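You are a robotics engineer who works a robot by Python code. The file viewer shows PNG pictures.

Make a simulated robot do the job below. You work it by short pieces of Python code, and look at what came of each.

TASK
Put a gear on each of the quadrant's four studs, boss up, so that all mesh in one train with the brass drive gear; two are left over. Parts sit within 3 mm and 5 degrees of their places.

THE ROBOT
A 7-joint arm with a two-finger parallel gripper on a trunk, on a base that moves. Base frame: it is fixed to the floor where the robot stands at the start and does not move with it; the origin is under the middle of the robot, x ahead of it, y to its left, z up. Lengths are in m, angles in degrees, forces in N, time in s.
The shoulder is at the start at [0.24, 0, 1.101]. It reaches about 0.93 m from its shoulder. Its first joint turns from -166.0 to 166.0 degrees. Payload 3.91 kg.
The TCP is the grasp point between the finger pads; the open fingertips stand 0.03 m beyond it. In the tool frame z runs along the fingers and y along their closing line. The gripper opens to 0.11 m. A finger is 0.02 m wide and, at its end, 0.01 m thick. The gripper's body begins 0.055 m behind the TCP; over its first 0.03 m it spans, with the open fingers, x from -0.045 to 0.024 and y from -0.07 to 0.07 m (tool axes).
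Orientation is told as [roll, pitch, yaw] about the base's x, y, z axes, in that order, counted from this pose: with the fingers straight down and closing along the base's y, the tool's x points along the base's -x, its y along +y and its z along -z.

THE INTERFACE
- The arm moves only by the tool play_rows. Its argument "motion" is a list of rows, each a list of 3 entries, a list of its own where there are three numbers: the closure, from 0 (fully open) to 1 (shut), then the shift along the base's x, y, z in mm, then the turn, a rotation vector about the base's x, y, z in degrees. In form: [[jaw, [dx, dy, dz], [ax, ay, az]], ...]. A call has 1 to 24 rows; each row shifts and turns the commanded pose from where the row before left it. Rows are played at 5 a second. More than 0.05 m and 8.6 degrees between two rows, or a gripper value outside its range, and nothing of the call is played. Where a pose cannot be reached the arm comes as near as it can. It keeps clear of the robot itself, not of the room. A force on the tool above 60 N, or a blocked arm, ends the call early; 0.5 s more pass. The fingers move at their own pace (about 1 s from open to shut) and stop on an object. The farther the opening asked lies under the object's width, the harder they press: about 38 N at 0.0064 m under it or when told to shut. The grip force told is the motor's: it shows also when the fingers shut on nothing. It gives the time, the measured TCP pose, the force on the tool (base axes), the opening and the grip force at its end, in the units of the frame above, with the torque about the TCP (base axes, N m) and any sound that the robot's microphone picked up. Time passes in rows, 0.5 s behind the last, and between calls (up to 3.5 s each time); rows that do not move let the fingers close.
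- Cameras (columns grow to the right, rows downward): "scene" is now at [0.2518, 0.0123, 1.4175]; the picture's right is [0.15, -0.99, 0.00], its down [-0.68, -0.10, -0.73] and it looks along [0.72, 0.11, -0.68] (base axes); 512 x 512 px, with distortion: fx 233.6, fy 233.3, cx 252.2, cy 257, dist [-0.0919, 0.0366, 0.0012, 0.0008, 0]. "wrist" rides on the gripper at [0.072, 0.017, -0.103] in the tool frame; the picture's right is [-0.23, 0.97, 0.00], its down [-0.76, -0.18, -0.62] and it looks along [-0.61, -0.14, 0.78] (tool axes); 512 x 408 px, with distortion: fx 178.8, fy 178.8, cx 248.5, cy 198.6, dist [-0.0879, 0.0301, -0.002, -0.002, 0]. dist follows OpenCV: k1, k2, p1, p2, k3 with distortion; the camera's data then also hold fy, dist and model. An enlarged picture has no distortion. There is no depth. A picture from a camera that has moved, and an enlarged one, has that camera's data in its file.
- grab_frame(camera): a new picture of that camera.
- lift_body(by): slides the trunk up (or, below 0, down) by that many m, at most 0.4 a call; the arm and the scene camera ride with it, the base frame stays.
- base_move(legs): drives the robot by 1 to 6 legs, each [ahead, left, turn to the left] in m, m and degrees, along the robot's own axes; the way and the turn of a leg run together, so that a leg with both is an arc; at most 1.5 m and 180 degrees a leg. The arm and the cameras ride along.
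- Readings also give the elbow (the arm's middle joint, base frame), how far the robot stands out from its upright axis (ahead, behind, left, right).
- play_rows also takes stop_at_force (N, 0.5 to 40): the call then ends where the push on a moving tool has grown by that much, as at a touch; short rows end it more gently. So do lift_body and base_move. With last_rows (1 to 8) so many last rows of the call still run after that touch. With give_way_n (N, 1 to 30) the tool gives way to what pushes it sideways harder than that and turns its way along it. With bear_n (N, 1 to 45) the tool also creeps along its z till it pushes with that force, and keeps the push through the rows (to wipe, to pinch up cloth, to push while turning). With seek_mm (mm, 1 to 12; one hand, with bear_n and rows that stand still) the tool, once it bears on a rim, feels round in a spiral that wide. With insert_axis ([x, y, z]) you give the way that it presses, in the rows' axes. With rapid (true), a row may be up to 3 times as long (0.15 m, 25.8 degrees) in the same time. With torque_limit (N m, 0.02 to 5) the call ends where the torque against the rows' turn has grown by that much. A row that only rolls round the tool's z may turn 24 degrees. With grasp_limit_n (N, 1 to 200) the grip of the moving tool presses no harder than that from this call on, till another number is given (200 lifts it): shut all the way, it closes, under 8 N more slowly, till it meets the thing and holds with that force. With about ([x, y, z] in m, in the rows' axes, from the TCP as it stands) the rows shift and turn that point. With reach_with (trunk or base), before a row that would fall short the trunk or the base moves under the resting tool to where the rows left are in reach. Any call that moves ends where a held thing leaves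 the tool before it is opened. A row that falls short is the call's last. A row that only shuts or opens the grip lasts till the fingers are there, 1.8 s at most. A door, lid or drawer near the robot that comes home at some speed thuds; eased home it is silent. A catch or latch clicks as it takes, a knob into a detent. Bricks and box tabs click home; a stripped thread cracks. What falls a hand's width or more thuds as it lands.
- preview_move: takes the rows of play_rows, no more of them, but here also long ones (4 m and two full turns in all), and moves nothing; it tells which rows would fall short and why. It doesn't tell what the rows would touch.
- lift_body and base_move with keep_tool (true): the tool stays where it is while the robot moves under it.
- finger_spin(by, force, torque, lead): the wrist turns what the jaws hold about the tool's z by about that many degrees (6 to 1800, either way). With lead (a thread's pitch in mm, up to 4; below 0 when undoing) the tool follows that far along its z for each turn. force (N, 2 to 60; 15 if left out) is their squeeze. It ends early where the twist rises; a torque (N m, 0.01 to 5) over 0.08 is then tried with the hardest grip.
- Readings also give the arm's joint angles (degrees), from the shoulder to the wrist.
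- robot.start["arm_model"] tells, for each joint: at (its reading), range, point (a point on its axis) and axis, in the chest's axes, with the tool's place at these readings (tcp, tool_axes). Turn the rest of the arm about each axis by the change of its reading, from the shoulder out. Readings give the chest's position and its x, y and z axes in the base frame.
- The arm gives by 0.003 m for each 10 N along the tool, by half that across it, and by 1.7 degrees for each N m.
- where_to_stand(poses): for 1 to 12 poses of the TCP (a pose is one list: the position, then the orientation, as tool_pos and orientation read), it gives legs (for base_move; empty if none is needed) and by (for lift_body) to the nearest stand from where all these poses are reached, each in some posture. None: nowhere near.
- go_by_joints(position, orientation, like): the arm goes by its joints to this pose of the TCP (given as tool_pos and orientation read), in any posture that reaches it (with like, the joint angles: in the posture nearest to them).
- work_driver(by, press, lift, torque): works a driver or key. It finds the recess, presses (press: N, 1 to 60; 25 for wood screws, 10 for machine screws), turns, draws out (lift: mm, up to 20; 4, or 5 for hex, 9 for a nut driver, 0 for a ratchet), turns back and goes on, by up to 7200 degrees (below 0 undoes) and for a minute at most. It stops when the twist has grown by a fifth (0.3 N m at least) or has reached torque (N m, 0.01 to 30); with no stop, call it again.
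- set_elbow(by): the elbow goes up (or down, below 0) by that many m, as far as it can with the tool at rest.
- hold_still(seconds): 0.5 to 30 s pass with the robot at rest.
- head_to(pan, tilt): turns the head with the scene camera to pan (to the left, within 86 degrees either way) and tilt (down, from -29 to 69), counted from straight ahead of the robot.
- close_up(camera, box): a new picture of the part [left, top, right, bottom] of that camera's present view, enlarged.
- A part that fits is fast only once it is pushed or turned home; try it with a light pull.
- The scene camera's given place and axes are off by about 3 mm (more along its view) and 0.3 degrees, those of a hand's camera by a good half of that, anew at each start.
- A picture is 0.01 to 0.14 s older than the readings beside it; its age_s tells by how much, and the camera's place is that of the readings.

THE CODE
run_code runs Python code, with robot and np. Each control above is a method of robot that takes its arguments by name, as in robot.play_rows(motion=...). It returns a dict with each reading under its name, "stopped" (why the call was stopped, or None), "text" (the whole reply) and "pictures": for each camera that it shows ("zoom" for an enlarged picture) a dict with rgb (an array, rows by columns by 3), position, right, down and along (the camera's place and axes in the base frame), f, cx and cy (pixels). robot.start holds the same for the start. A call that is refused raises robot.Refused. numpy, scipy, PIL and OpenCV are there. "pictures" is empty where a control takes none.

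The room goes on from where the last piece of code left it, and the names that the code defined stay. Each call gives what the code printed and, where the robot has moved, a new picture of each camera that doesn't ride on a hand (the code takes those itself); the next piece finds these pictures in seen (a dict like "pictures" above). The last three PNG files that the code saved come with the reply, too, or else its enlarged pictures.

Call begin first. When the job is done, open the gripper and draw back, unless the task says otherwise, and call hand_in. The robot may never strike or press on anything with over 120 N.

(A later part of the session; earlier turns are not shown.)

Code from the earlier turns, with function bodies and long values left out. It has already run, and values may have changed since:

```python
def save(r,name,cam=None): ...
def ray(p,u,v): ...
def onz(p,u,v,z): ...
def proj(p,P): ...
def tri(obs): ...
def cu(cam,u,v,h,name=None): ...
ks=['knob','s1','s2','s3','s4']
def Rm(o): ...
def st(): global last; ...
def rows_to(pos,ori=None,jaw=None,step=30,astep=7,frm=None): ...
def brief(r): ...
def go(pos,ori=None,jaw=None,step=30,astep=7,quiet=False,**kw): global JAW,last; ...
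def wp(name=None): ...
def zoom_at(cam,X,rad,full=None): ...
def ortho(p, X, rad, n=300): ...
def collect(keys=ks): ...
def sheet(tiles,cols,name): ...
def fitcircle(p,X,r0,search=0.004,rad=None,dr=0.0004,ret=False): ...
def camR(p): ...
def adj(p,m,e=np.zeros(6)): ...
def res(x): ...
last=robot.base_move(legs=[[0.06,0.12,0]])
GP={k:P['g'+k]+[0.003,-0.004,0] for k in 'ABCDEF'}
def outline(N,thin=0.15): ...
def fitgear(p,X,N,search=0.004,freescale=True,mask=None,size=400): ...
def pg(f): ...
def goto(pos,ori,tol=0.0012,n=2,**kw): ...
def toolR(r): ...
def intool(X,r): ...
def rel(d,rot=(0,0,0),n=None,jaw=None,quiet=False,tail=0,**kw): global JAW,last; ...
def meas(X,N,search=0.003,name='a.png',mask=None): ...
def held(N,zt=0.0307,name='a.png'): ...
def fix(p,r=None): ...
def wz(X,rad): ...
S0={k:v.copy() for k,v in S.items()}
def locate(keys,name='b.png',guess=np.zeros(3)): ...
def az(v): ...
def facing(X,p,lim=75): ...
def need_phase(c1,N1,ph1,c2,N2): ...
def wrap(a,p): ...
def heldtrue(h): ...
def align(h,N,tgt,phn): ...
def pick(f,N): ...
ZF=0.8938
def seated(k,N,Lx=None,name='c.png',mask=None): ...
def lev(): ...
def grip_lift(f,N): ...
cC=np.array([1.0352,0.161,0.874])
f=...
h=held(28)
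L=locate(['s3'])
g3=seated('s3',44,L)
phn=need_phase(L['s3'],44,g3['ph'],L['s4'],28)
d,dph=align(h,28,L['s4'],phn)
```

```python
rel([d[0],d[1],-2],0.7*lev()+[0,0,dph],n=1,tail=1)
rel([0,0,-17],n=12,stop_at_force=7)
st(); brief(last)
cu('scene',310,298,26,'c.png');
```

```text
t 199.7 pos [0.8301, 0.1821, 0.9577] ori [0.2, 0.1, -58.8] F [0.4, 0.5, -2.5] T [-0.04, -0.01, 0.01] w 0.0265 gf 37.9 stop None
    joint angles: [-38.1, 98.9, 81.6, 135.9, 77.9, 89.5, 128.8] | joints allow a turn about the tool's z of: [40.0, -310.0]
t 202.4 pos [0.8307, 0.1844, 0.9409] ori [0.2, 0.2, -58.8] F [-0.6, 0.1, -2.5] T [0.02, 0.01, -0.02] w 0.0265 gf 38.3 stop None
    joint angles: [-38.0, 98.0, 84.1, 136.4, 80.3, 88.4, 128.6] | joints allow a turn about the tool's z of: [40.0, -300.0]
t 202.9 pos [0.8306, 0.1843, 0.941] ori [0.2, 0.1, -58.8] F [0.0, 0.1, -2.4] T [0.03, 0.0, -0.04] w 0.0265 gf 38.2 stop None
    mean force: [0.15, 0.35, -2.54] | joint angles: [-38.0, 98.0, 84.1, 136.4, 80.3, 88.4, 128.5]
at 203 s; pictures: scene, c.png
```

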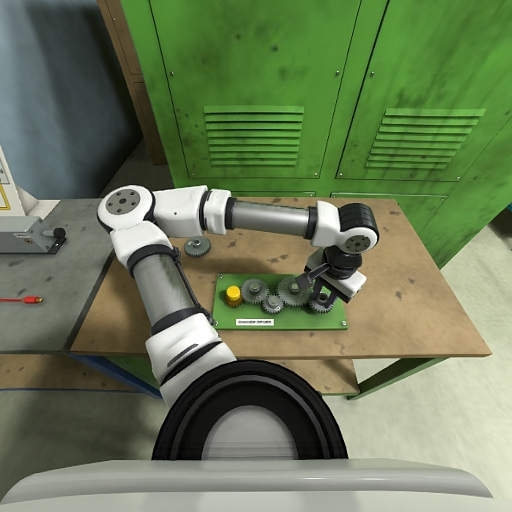

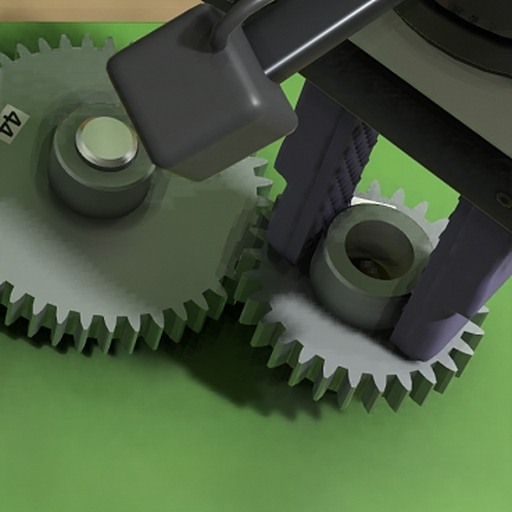

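```python
rel([0,0,-23],n=23,stop_at_force=7)
st(); brief(last)
cu('scene',310,300,26,'c.png');
```

```text
t 207.9 pos [0.8284, 0.1829, 0.9236] ori [0.2, 0.1, -58.8] F [0.3, -1.0, -1.7] T [0.03, 0.03, 0.01] w 0.0265 gf 37.9 stop stopped in row 22: the force on the tool changed by as much as was asked; the commanded pose now lies on the row's line, as far along as the tool got
    joint angles: [-37.9, 96.9, 86.9, 136.8, 83.1, 87.2, 128.2] | joints allow a turn about the tool's z of: [40.0, -300.0] | stopped in row 22: the force on the tool changed by as much as was asked; the commanded pose now lies on the row's line, as far along as the tool got
t 208.4 pos [0.8285, 0.1828, 0.9236] ori [0.2, 0.1, -58.8] F [-0.1, 0.4, -4.0] T [-0.01, 0.0, 0.01] w 0.0265 gf 38.1 stop None
    mean force: [0.22, -0.12, -2.75] | joint angles: [-37.9, 96.9, 86.9, 136.8, 83.1, 87.2, 128.2]
at 208 s; pictures: scene, c.png
```

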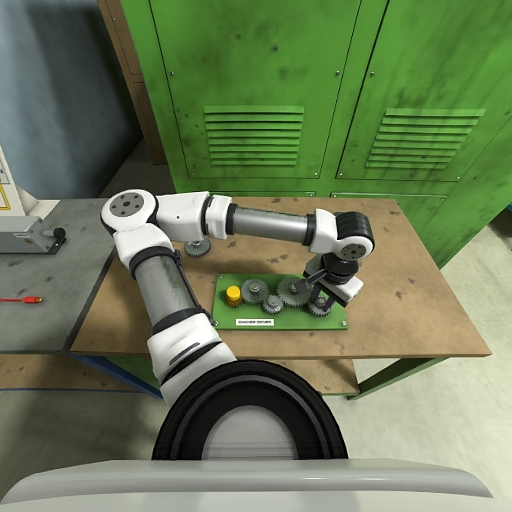

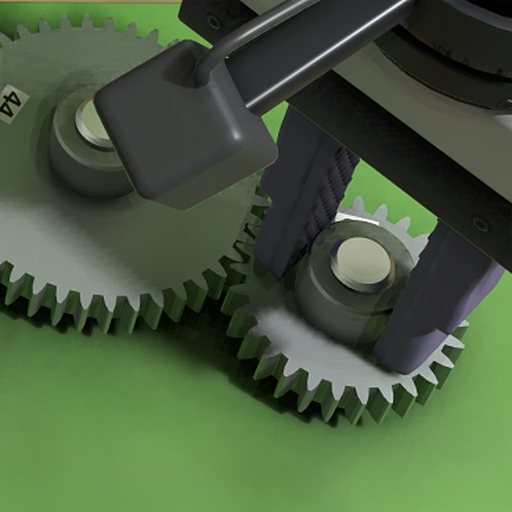

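```python
rel([0,0,0],jaw=0.66,tail=2)
rel([0,0,25],n=4); rel([0,0,55])
go([0.94,0.26,1.03],[0,0,-11.7],jaw=0.0,step=20); st(); st()
L=locate(['knob','s1','s2','s3','s4'],name=None)
NN={'s1':36,'s2':24,'s3':44,'s4':28}; gs={}
for k,N in NN.items():
    gs[k]=seated(k,N,L,name=None); print('   face z',round(heldtrue(gs[k])[2],4))
X=np.array([*L['knob'][:2],ZF]); p=wz(X,0.03); gs['knob']=fitgear(p,X,20,search=0.0015,mask=facing(X,p,90)); pg(gs['knob']); NN['knob']=20
tiles=[]
for k1,k2 in zip(ks[:-1],ks[1:]):
    e=wrap(gs[k2]['ph']-need_phase(L[k1],NN[k1],gs[k1]['ph'],L[k2],NN[k2]),360/NN[k2]); print(k1,k2,'mesh error mm',round(np.radians(e)*NN[k2],2))
    X=(L[k1]*NN[k2]+L[k2]*NN[k1])/(NN[k1]+NN[k2]); X[2]=ZF; tiles.append(ortho(wz(X,0.025),X,0.02,400))
sheet(tiles,2,'a.png')
cu('wrist',250,105,125,'b.png'); cu('scene',280,298,62,'c.png');
```

```text
t 209.5 pos [0.8285, 0.1828, 0.9236] ori [0.2, 0.1, -58.8] F [0.3, -0.2, 0.2] T [-0.02, -0.05, 0.0] w 0.0377 gf 0.0 stop None
    mean force: [-0.07, -0.09, -0.48] | joint angles: [-37.9, 96.9, 87.0, 136.8, 83.2, 87.2, 128.2] | joints allow a turn about the tool's z of: [40.0, -300.0]
t 210.8 pos [0.8296, 0.1835, 0.947] ori [0.2, 0.1, -58.8] F [0.3, 0.0, 0.5] T [-0.04, 0.03, -0.02] w 0.0377 gf 0.0 stop None
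    joint angles: [-38.1, 98.4, 83.1, 136.3, 79.3, 88.8, 128.6] | joints allow a turn about the tool's z of: [40.0, -300.0]
t 212.2 pos [0.8296, 0.1842, 1.0049] ori [0.2, 0.1, -58.8] F [-0.1, -0.1, 0.5] T [0.01, 0.0, -0.04] w 0.0377 gf 0.1 stop None
    joint angles: [-38.3, 101.7, 74.6, 133.8, 71.0, 92.8, 129.7] | joints allow a turn about the tool's z of: [40.0, -310.0]
t 214.0 pos [0.9385, 0.2593, 1.0281] ori [-0.3, 0.2, -11.4] F [0.0, 0.7, -0.9] T [0.01, -0.04, 0.01] w 0.11 gf 0.1 stop None
    joint angles: [-53.7, 104.3, 75.3, 123.2, 69.9, 93.8, 107.8] | joints allow a turn about the tool's z of: [70.0, -280.0]
   knob [-0.53  0.82  0.  ] 14.04 3.02
   s1 [-0.4   0.94  0.  ] 6.51 2.52
   s2 [-0.4   0.88  0.  ] 6.53 3.51
   s3 [-0.42  0.99  0.  ] 6.7 3.87
   s4 [-0.22  1.19  0.  ] 6.7 3.87
  shift [-0.39  0.96 -0.35] yaw 0.05 res [-0.1  0.3 -0.3 -0.6  0.5 -0.1  0.6  0.1 -0.7  0.2 -0.4  0.2]
c [902.7  332.71 893.8 ] ph 1.58 scale 1.0011 score 4.38
   vs stud [-0.38 -0.18  0.  ]
   face z 0.8941
c [855.49 295.83 893.8 ] ph 8.36 scale 1.0001 score 4.41
   vs stud [ 0.1  -0.24  0.  ]
   face z 0.8938
c [881.4  232.94 893.8 ] ph 1.9 scale 0.9999 score 4.41
   vs stud [-0.37  0.02  0.  ]
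   face z 0.8938
c [828.83 183.82 893.8 ] ph 10.45 scale 1.0019 score 4.47
   vs stud [0.35 0.15 0.  ]
   face z 0.8942
c [890.75 387.58 893.8 ] ph 5.68 scale 1.0028 score 3.7
knob s1 mesh error mm 0.12
s1 s2 mesh error mm -0.39
s2 s3 mesh error mm 0.05
s3 s4 mesh error mm -0.02
Traceback (most recent call last):
  File "code48", line 14, in <module>
    cu('wrist',250,105,125,'b.png'); cu('scene',280,298,62,'c.png');
    ~~^^^^^^^^^^^^^^^^^^^^^^^^^^^^^
  File "code7", line 3, in cu
    r=robot.close_up(camera=cam, box=[int(u-h),int(v-h),int(u+h),int(v+h)])
Refused: -20 is not a number from 0 to 408
at 215 s; pictures: scene, a.png
```

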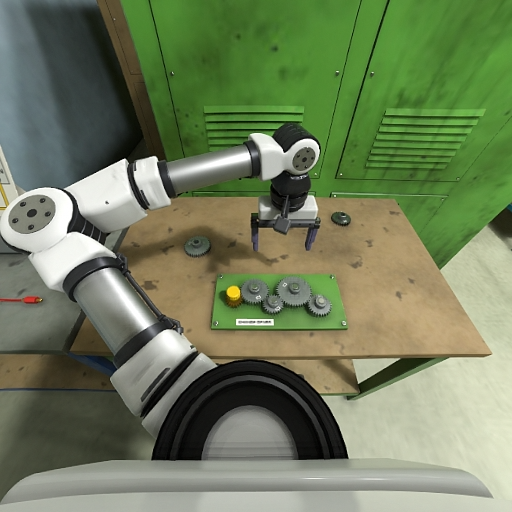

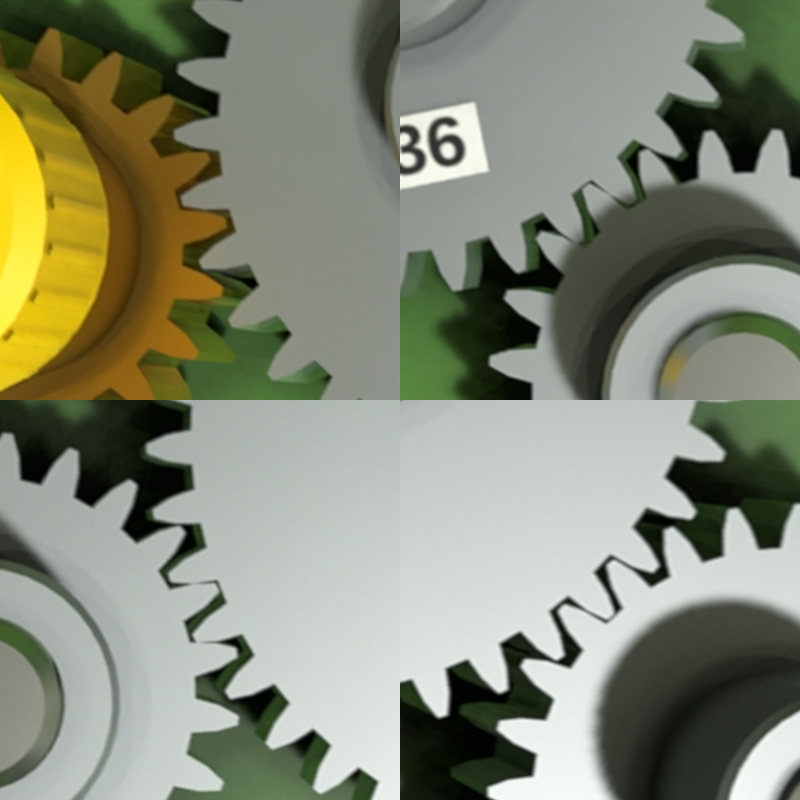

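```python
go([0.94,0.30,1.13],[0,0,-11.7],jaw=0.0,step=20)
go([0.91,0.55,1.14],[0,0,-11.7],step=20)
robot.hold_still(seconds=2); st(); brief(last)
cu('scene',280,298,66,'a.png'); cu('scene',290,265,130,'b.png')
for k,N in (('A',40),('E',32)):
    p=zoom_at('scene',GP[k],0.05); f=fitgear(p,[*GP[k][:2],0.874],N,search=0.009); print(k,np.round((f['c']-GP[k])[:2]*1000,1),round(f['score'],2))
```

```text
t 216.7 pos [0.9409, 0.2989, 1.1301] ori [0.2, 0.0, -11.6] F [0.0, -0.7, 0.1] T [0.0, -0.01, 0.02] w 0.11 gf 0.0 stop None
    joint angles: [-58.9, 109.7, 63.2, 116.5, 59.8, 103.4, 114.2] | joints allow a turn about the tool's z of: [60.0, -290.0]
t 219.9 pos [0.91, 0.5489, 1.1392] ori [0.1, -0.1, -11.8] F [-0.2, -1.0, -1.0] T [0.0, 0.02, 0.02] w 0.11 gf 0.1 stop None
    joint angles: [-99.2, 107.3, 59.3, 117.8, 59.2, 106.8, 152.3] | joints allow a turn about the tool's z of: [20.0, -20.0]
t 222.4 pos [0.9097, 0.549, 1.1393] ori [0.2, -0.1, -11.8] F [-0.3, -0.6, 0.1] T [0.02, -0.03, 0.0] w 0.11 gf 0.0 stop None
    mean force: [-0.07, 0.07, 0.04] | joint angles: [-99.3, 107.4, 59.3, 117.9, 59.2, 106.8, 152.3]
A [0.7 3.4] 3.21
E [2.8 0.2] 2.77
at 222 s; pictures: scene, a.png, b.png
```

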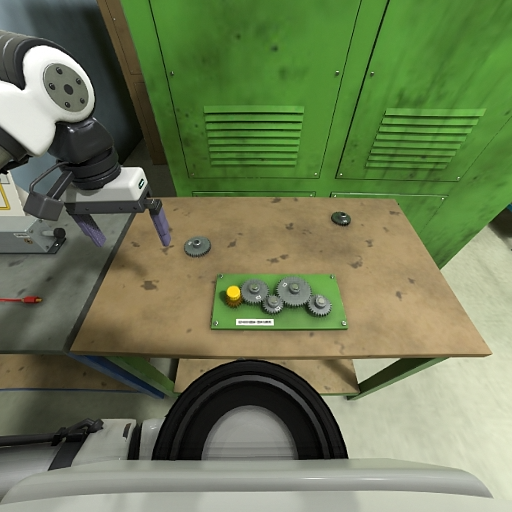

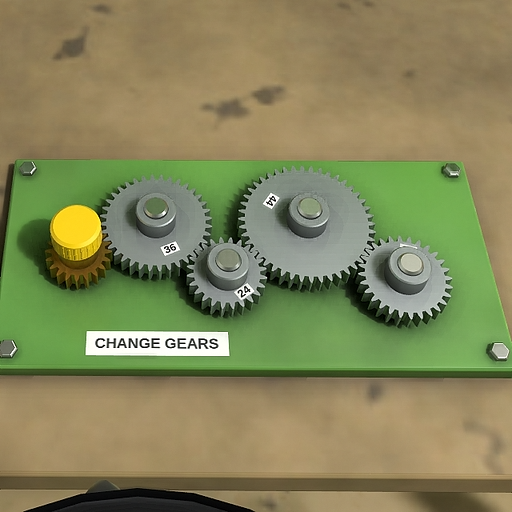

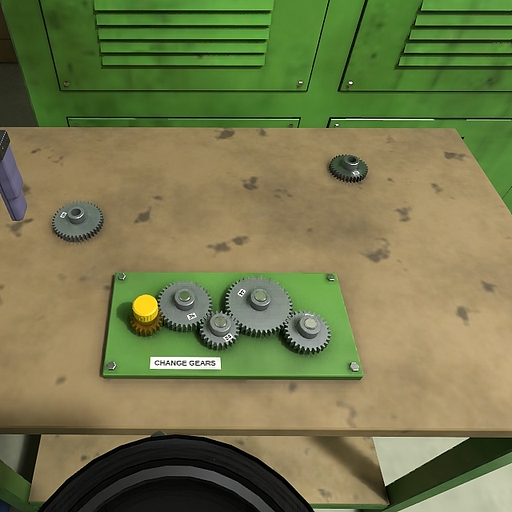

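Request:
hand_in()

```text
Handed in.
```

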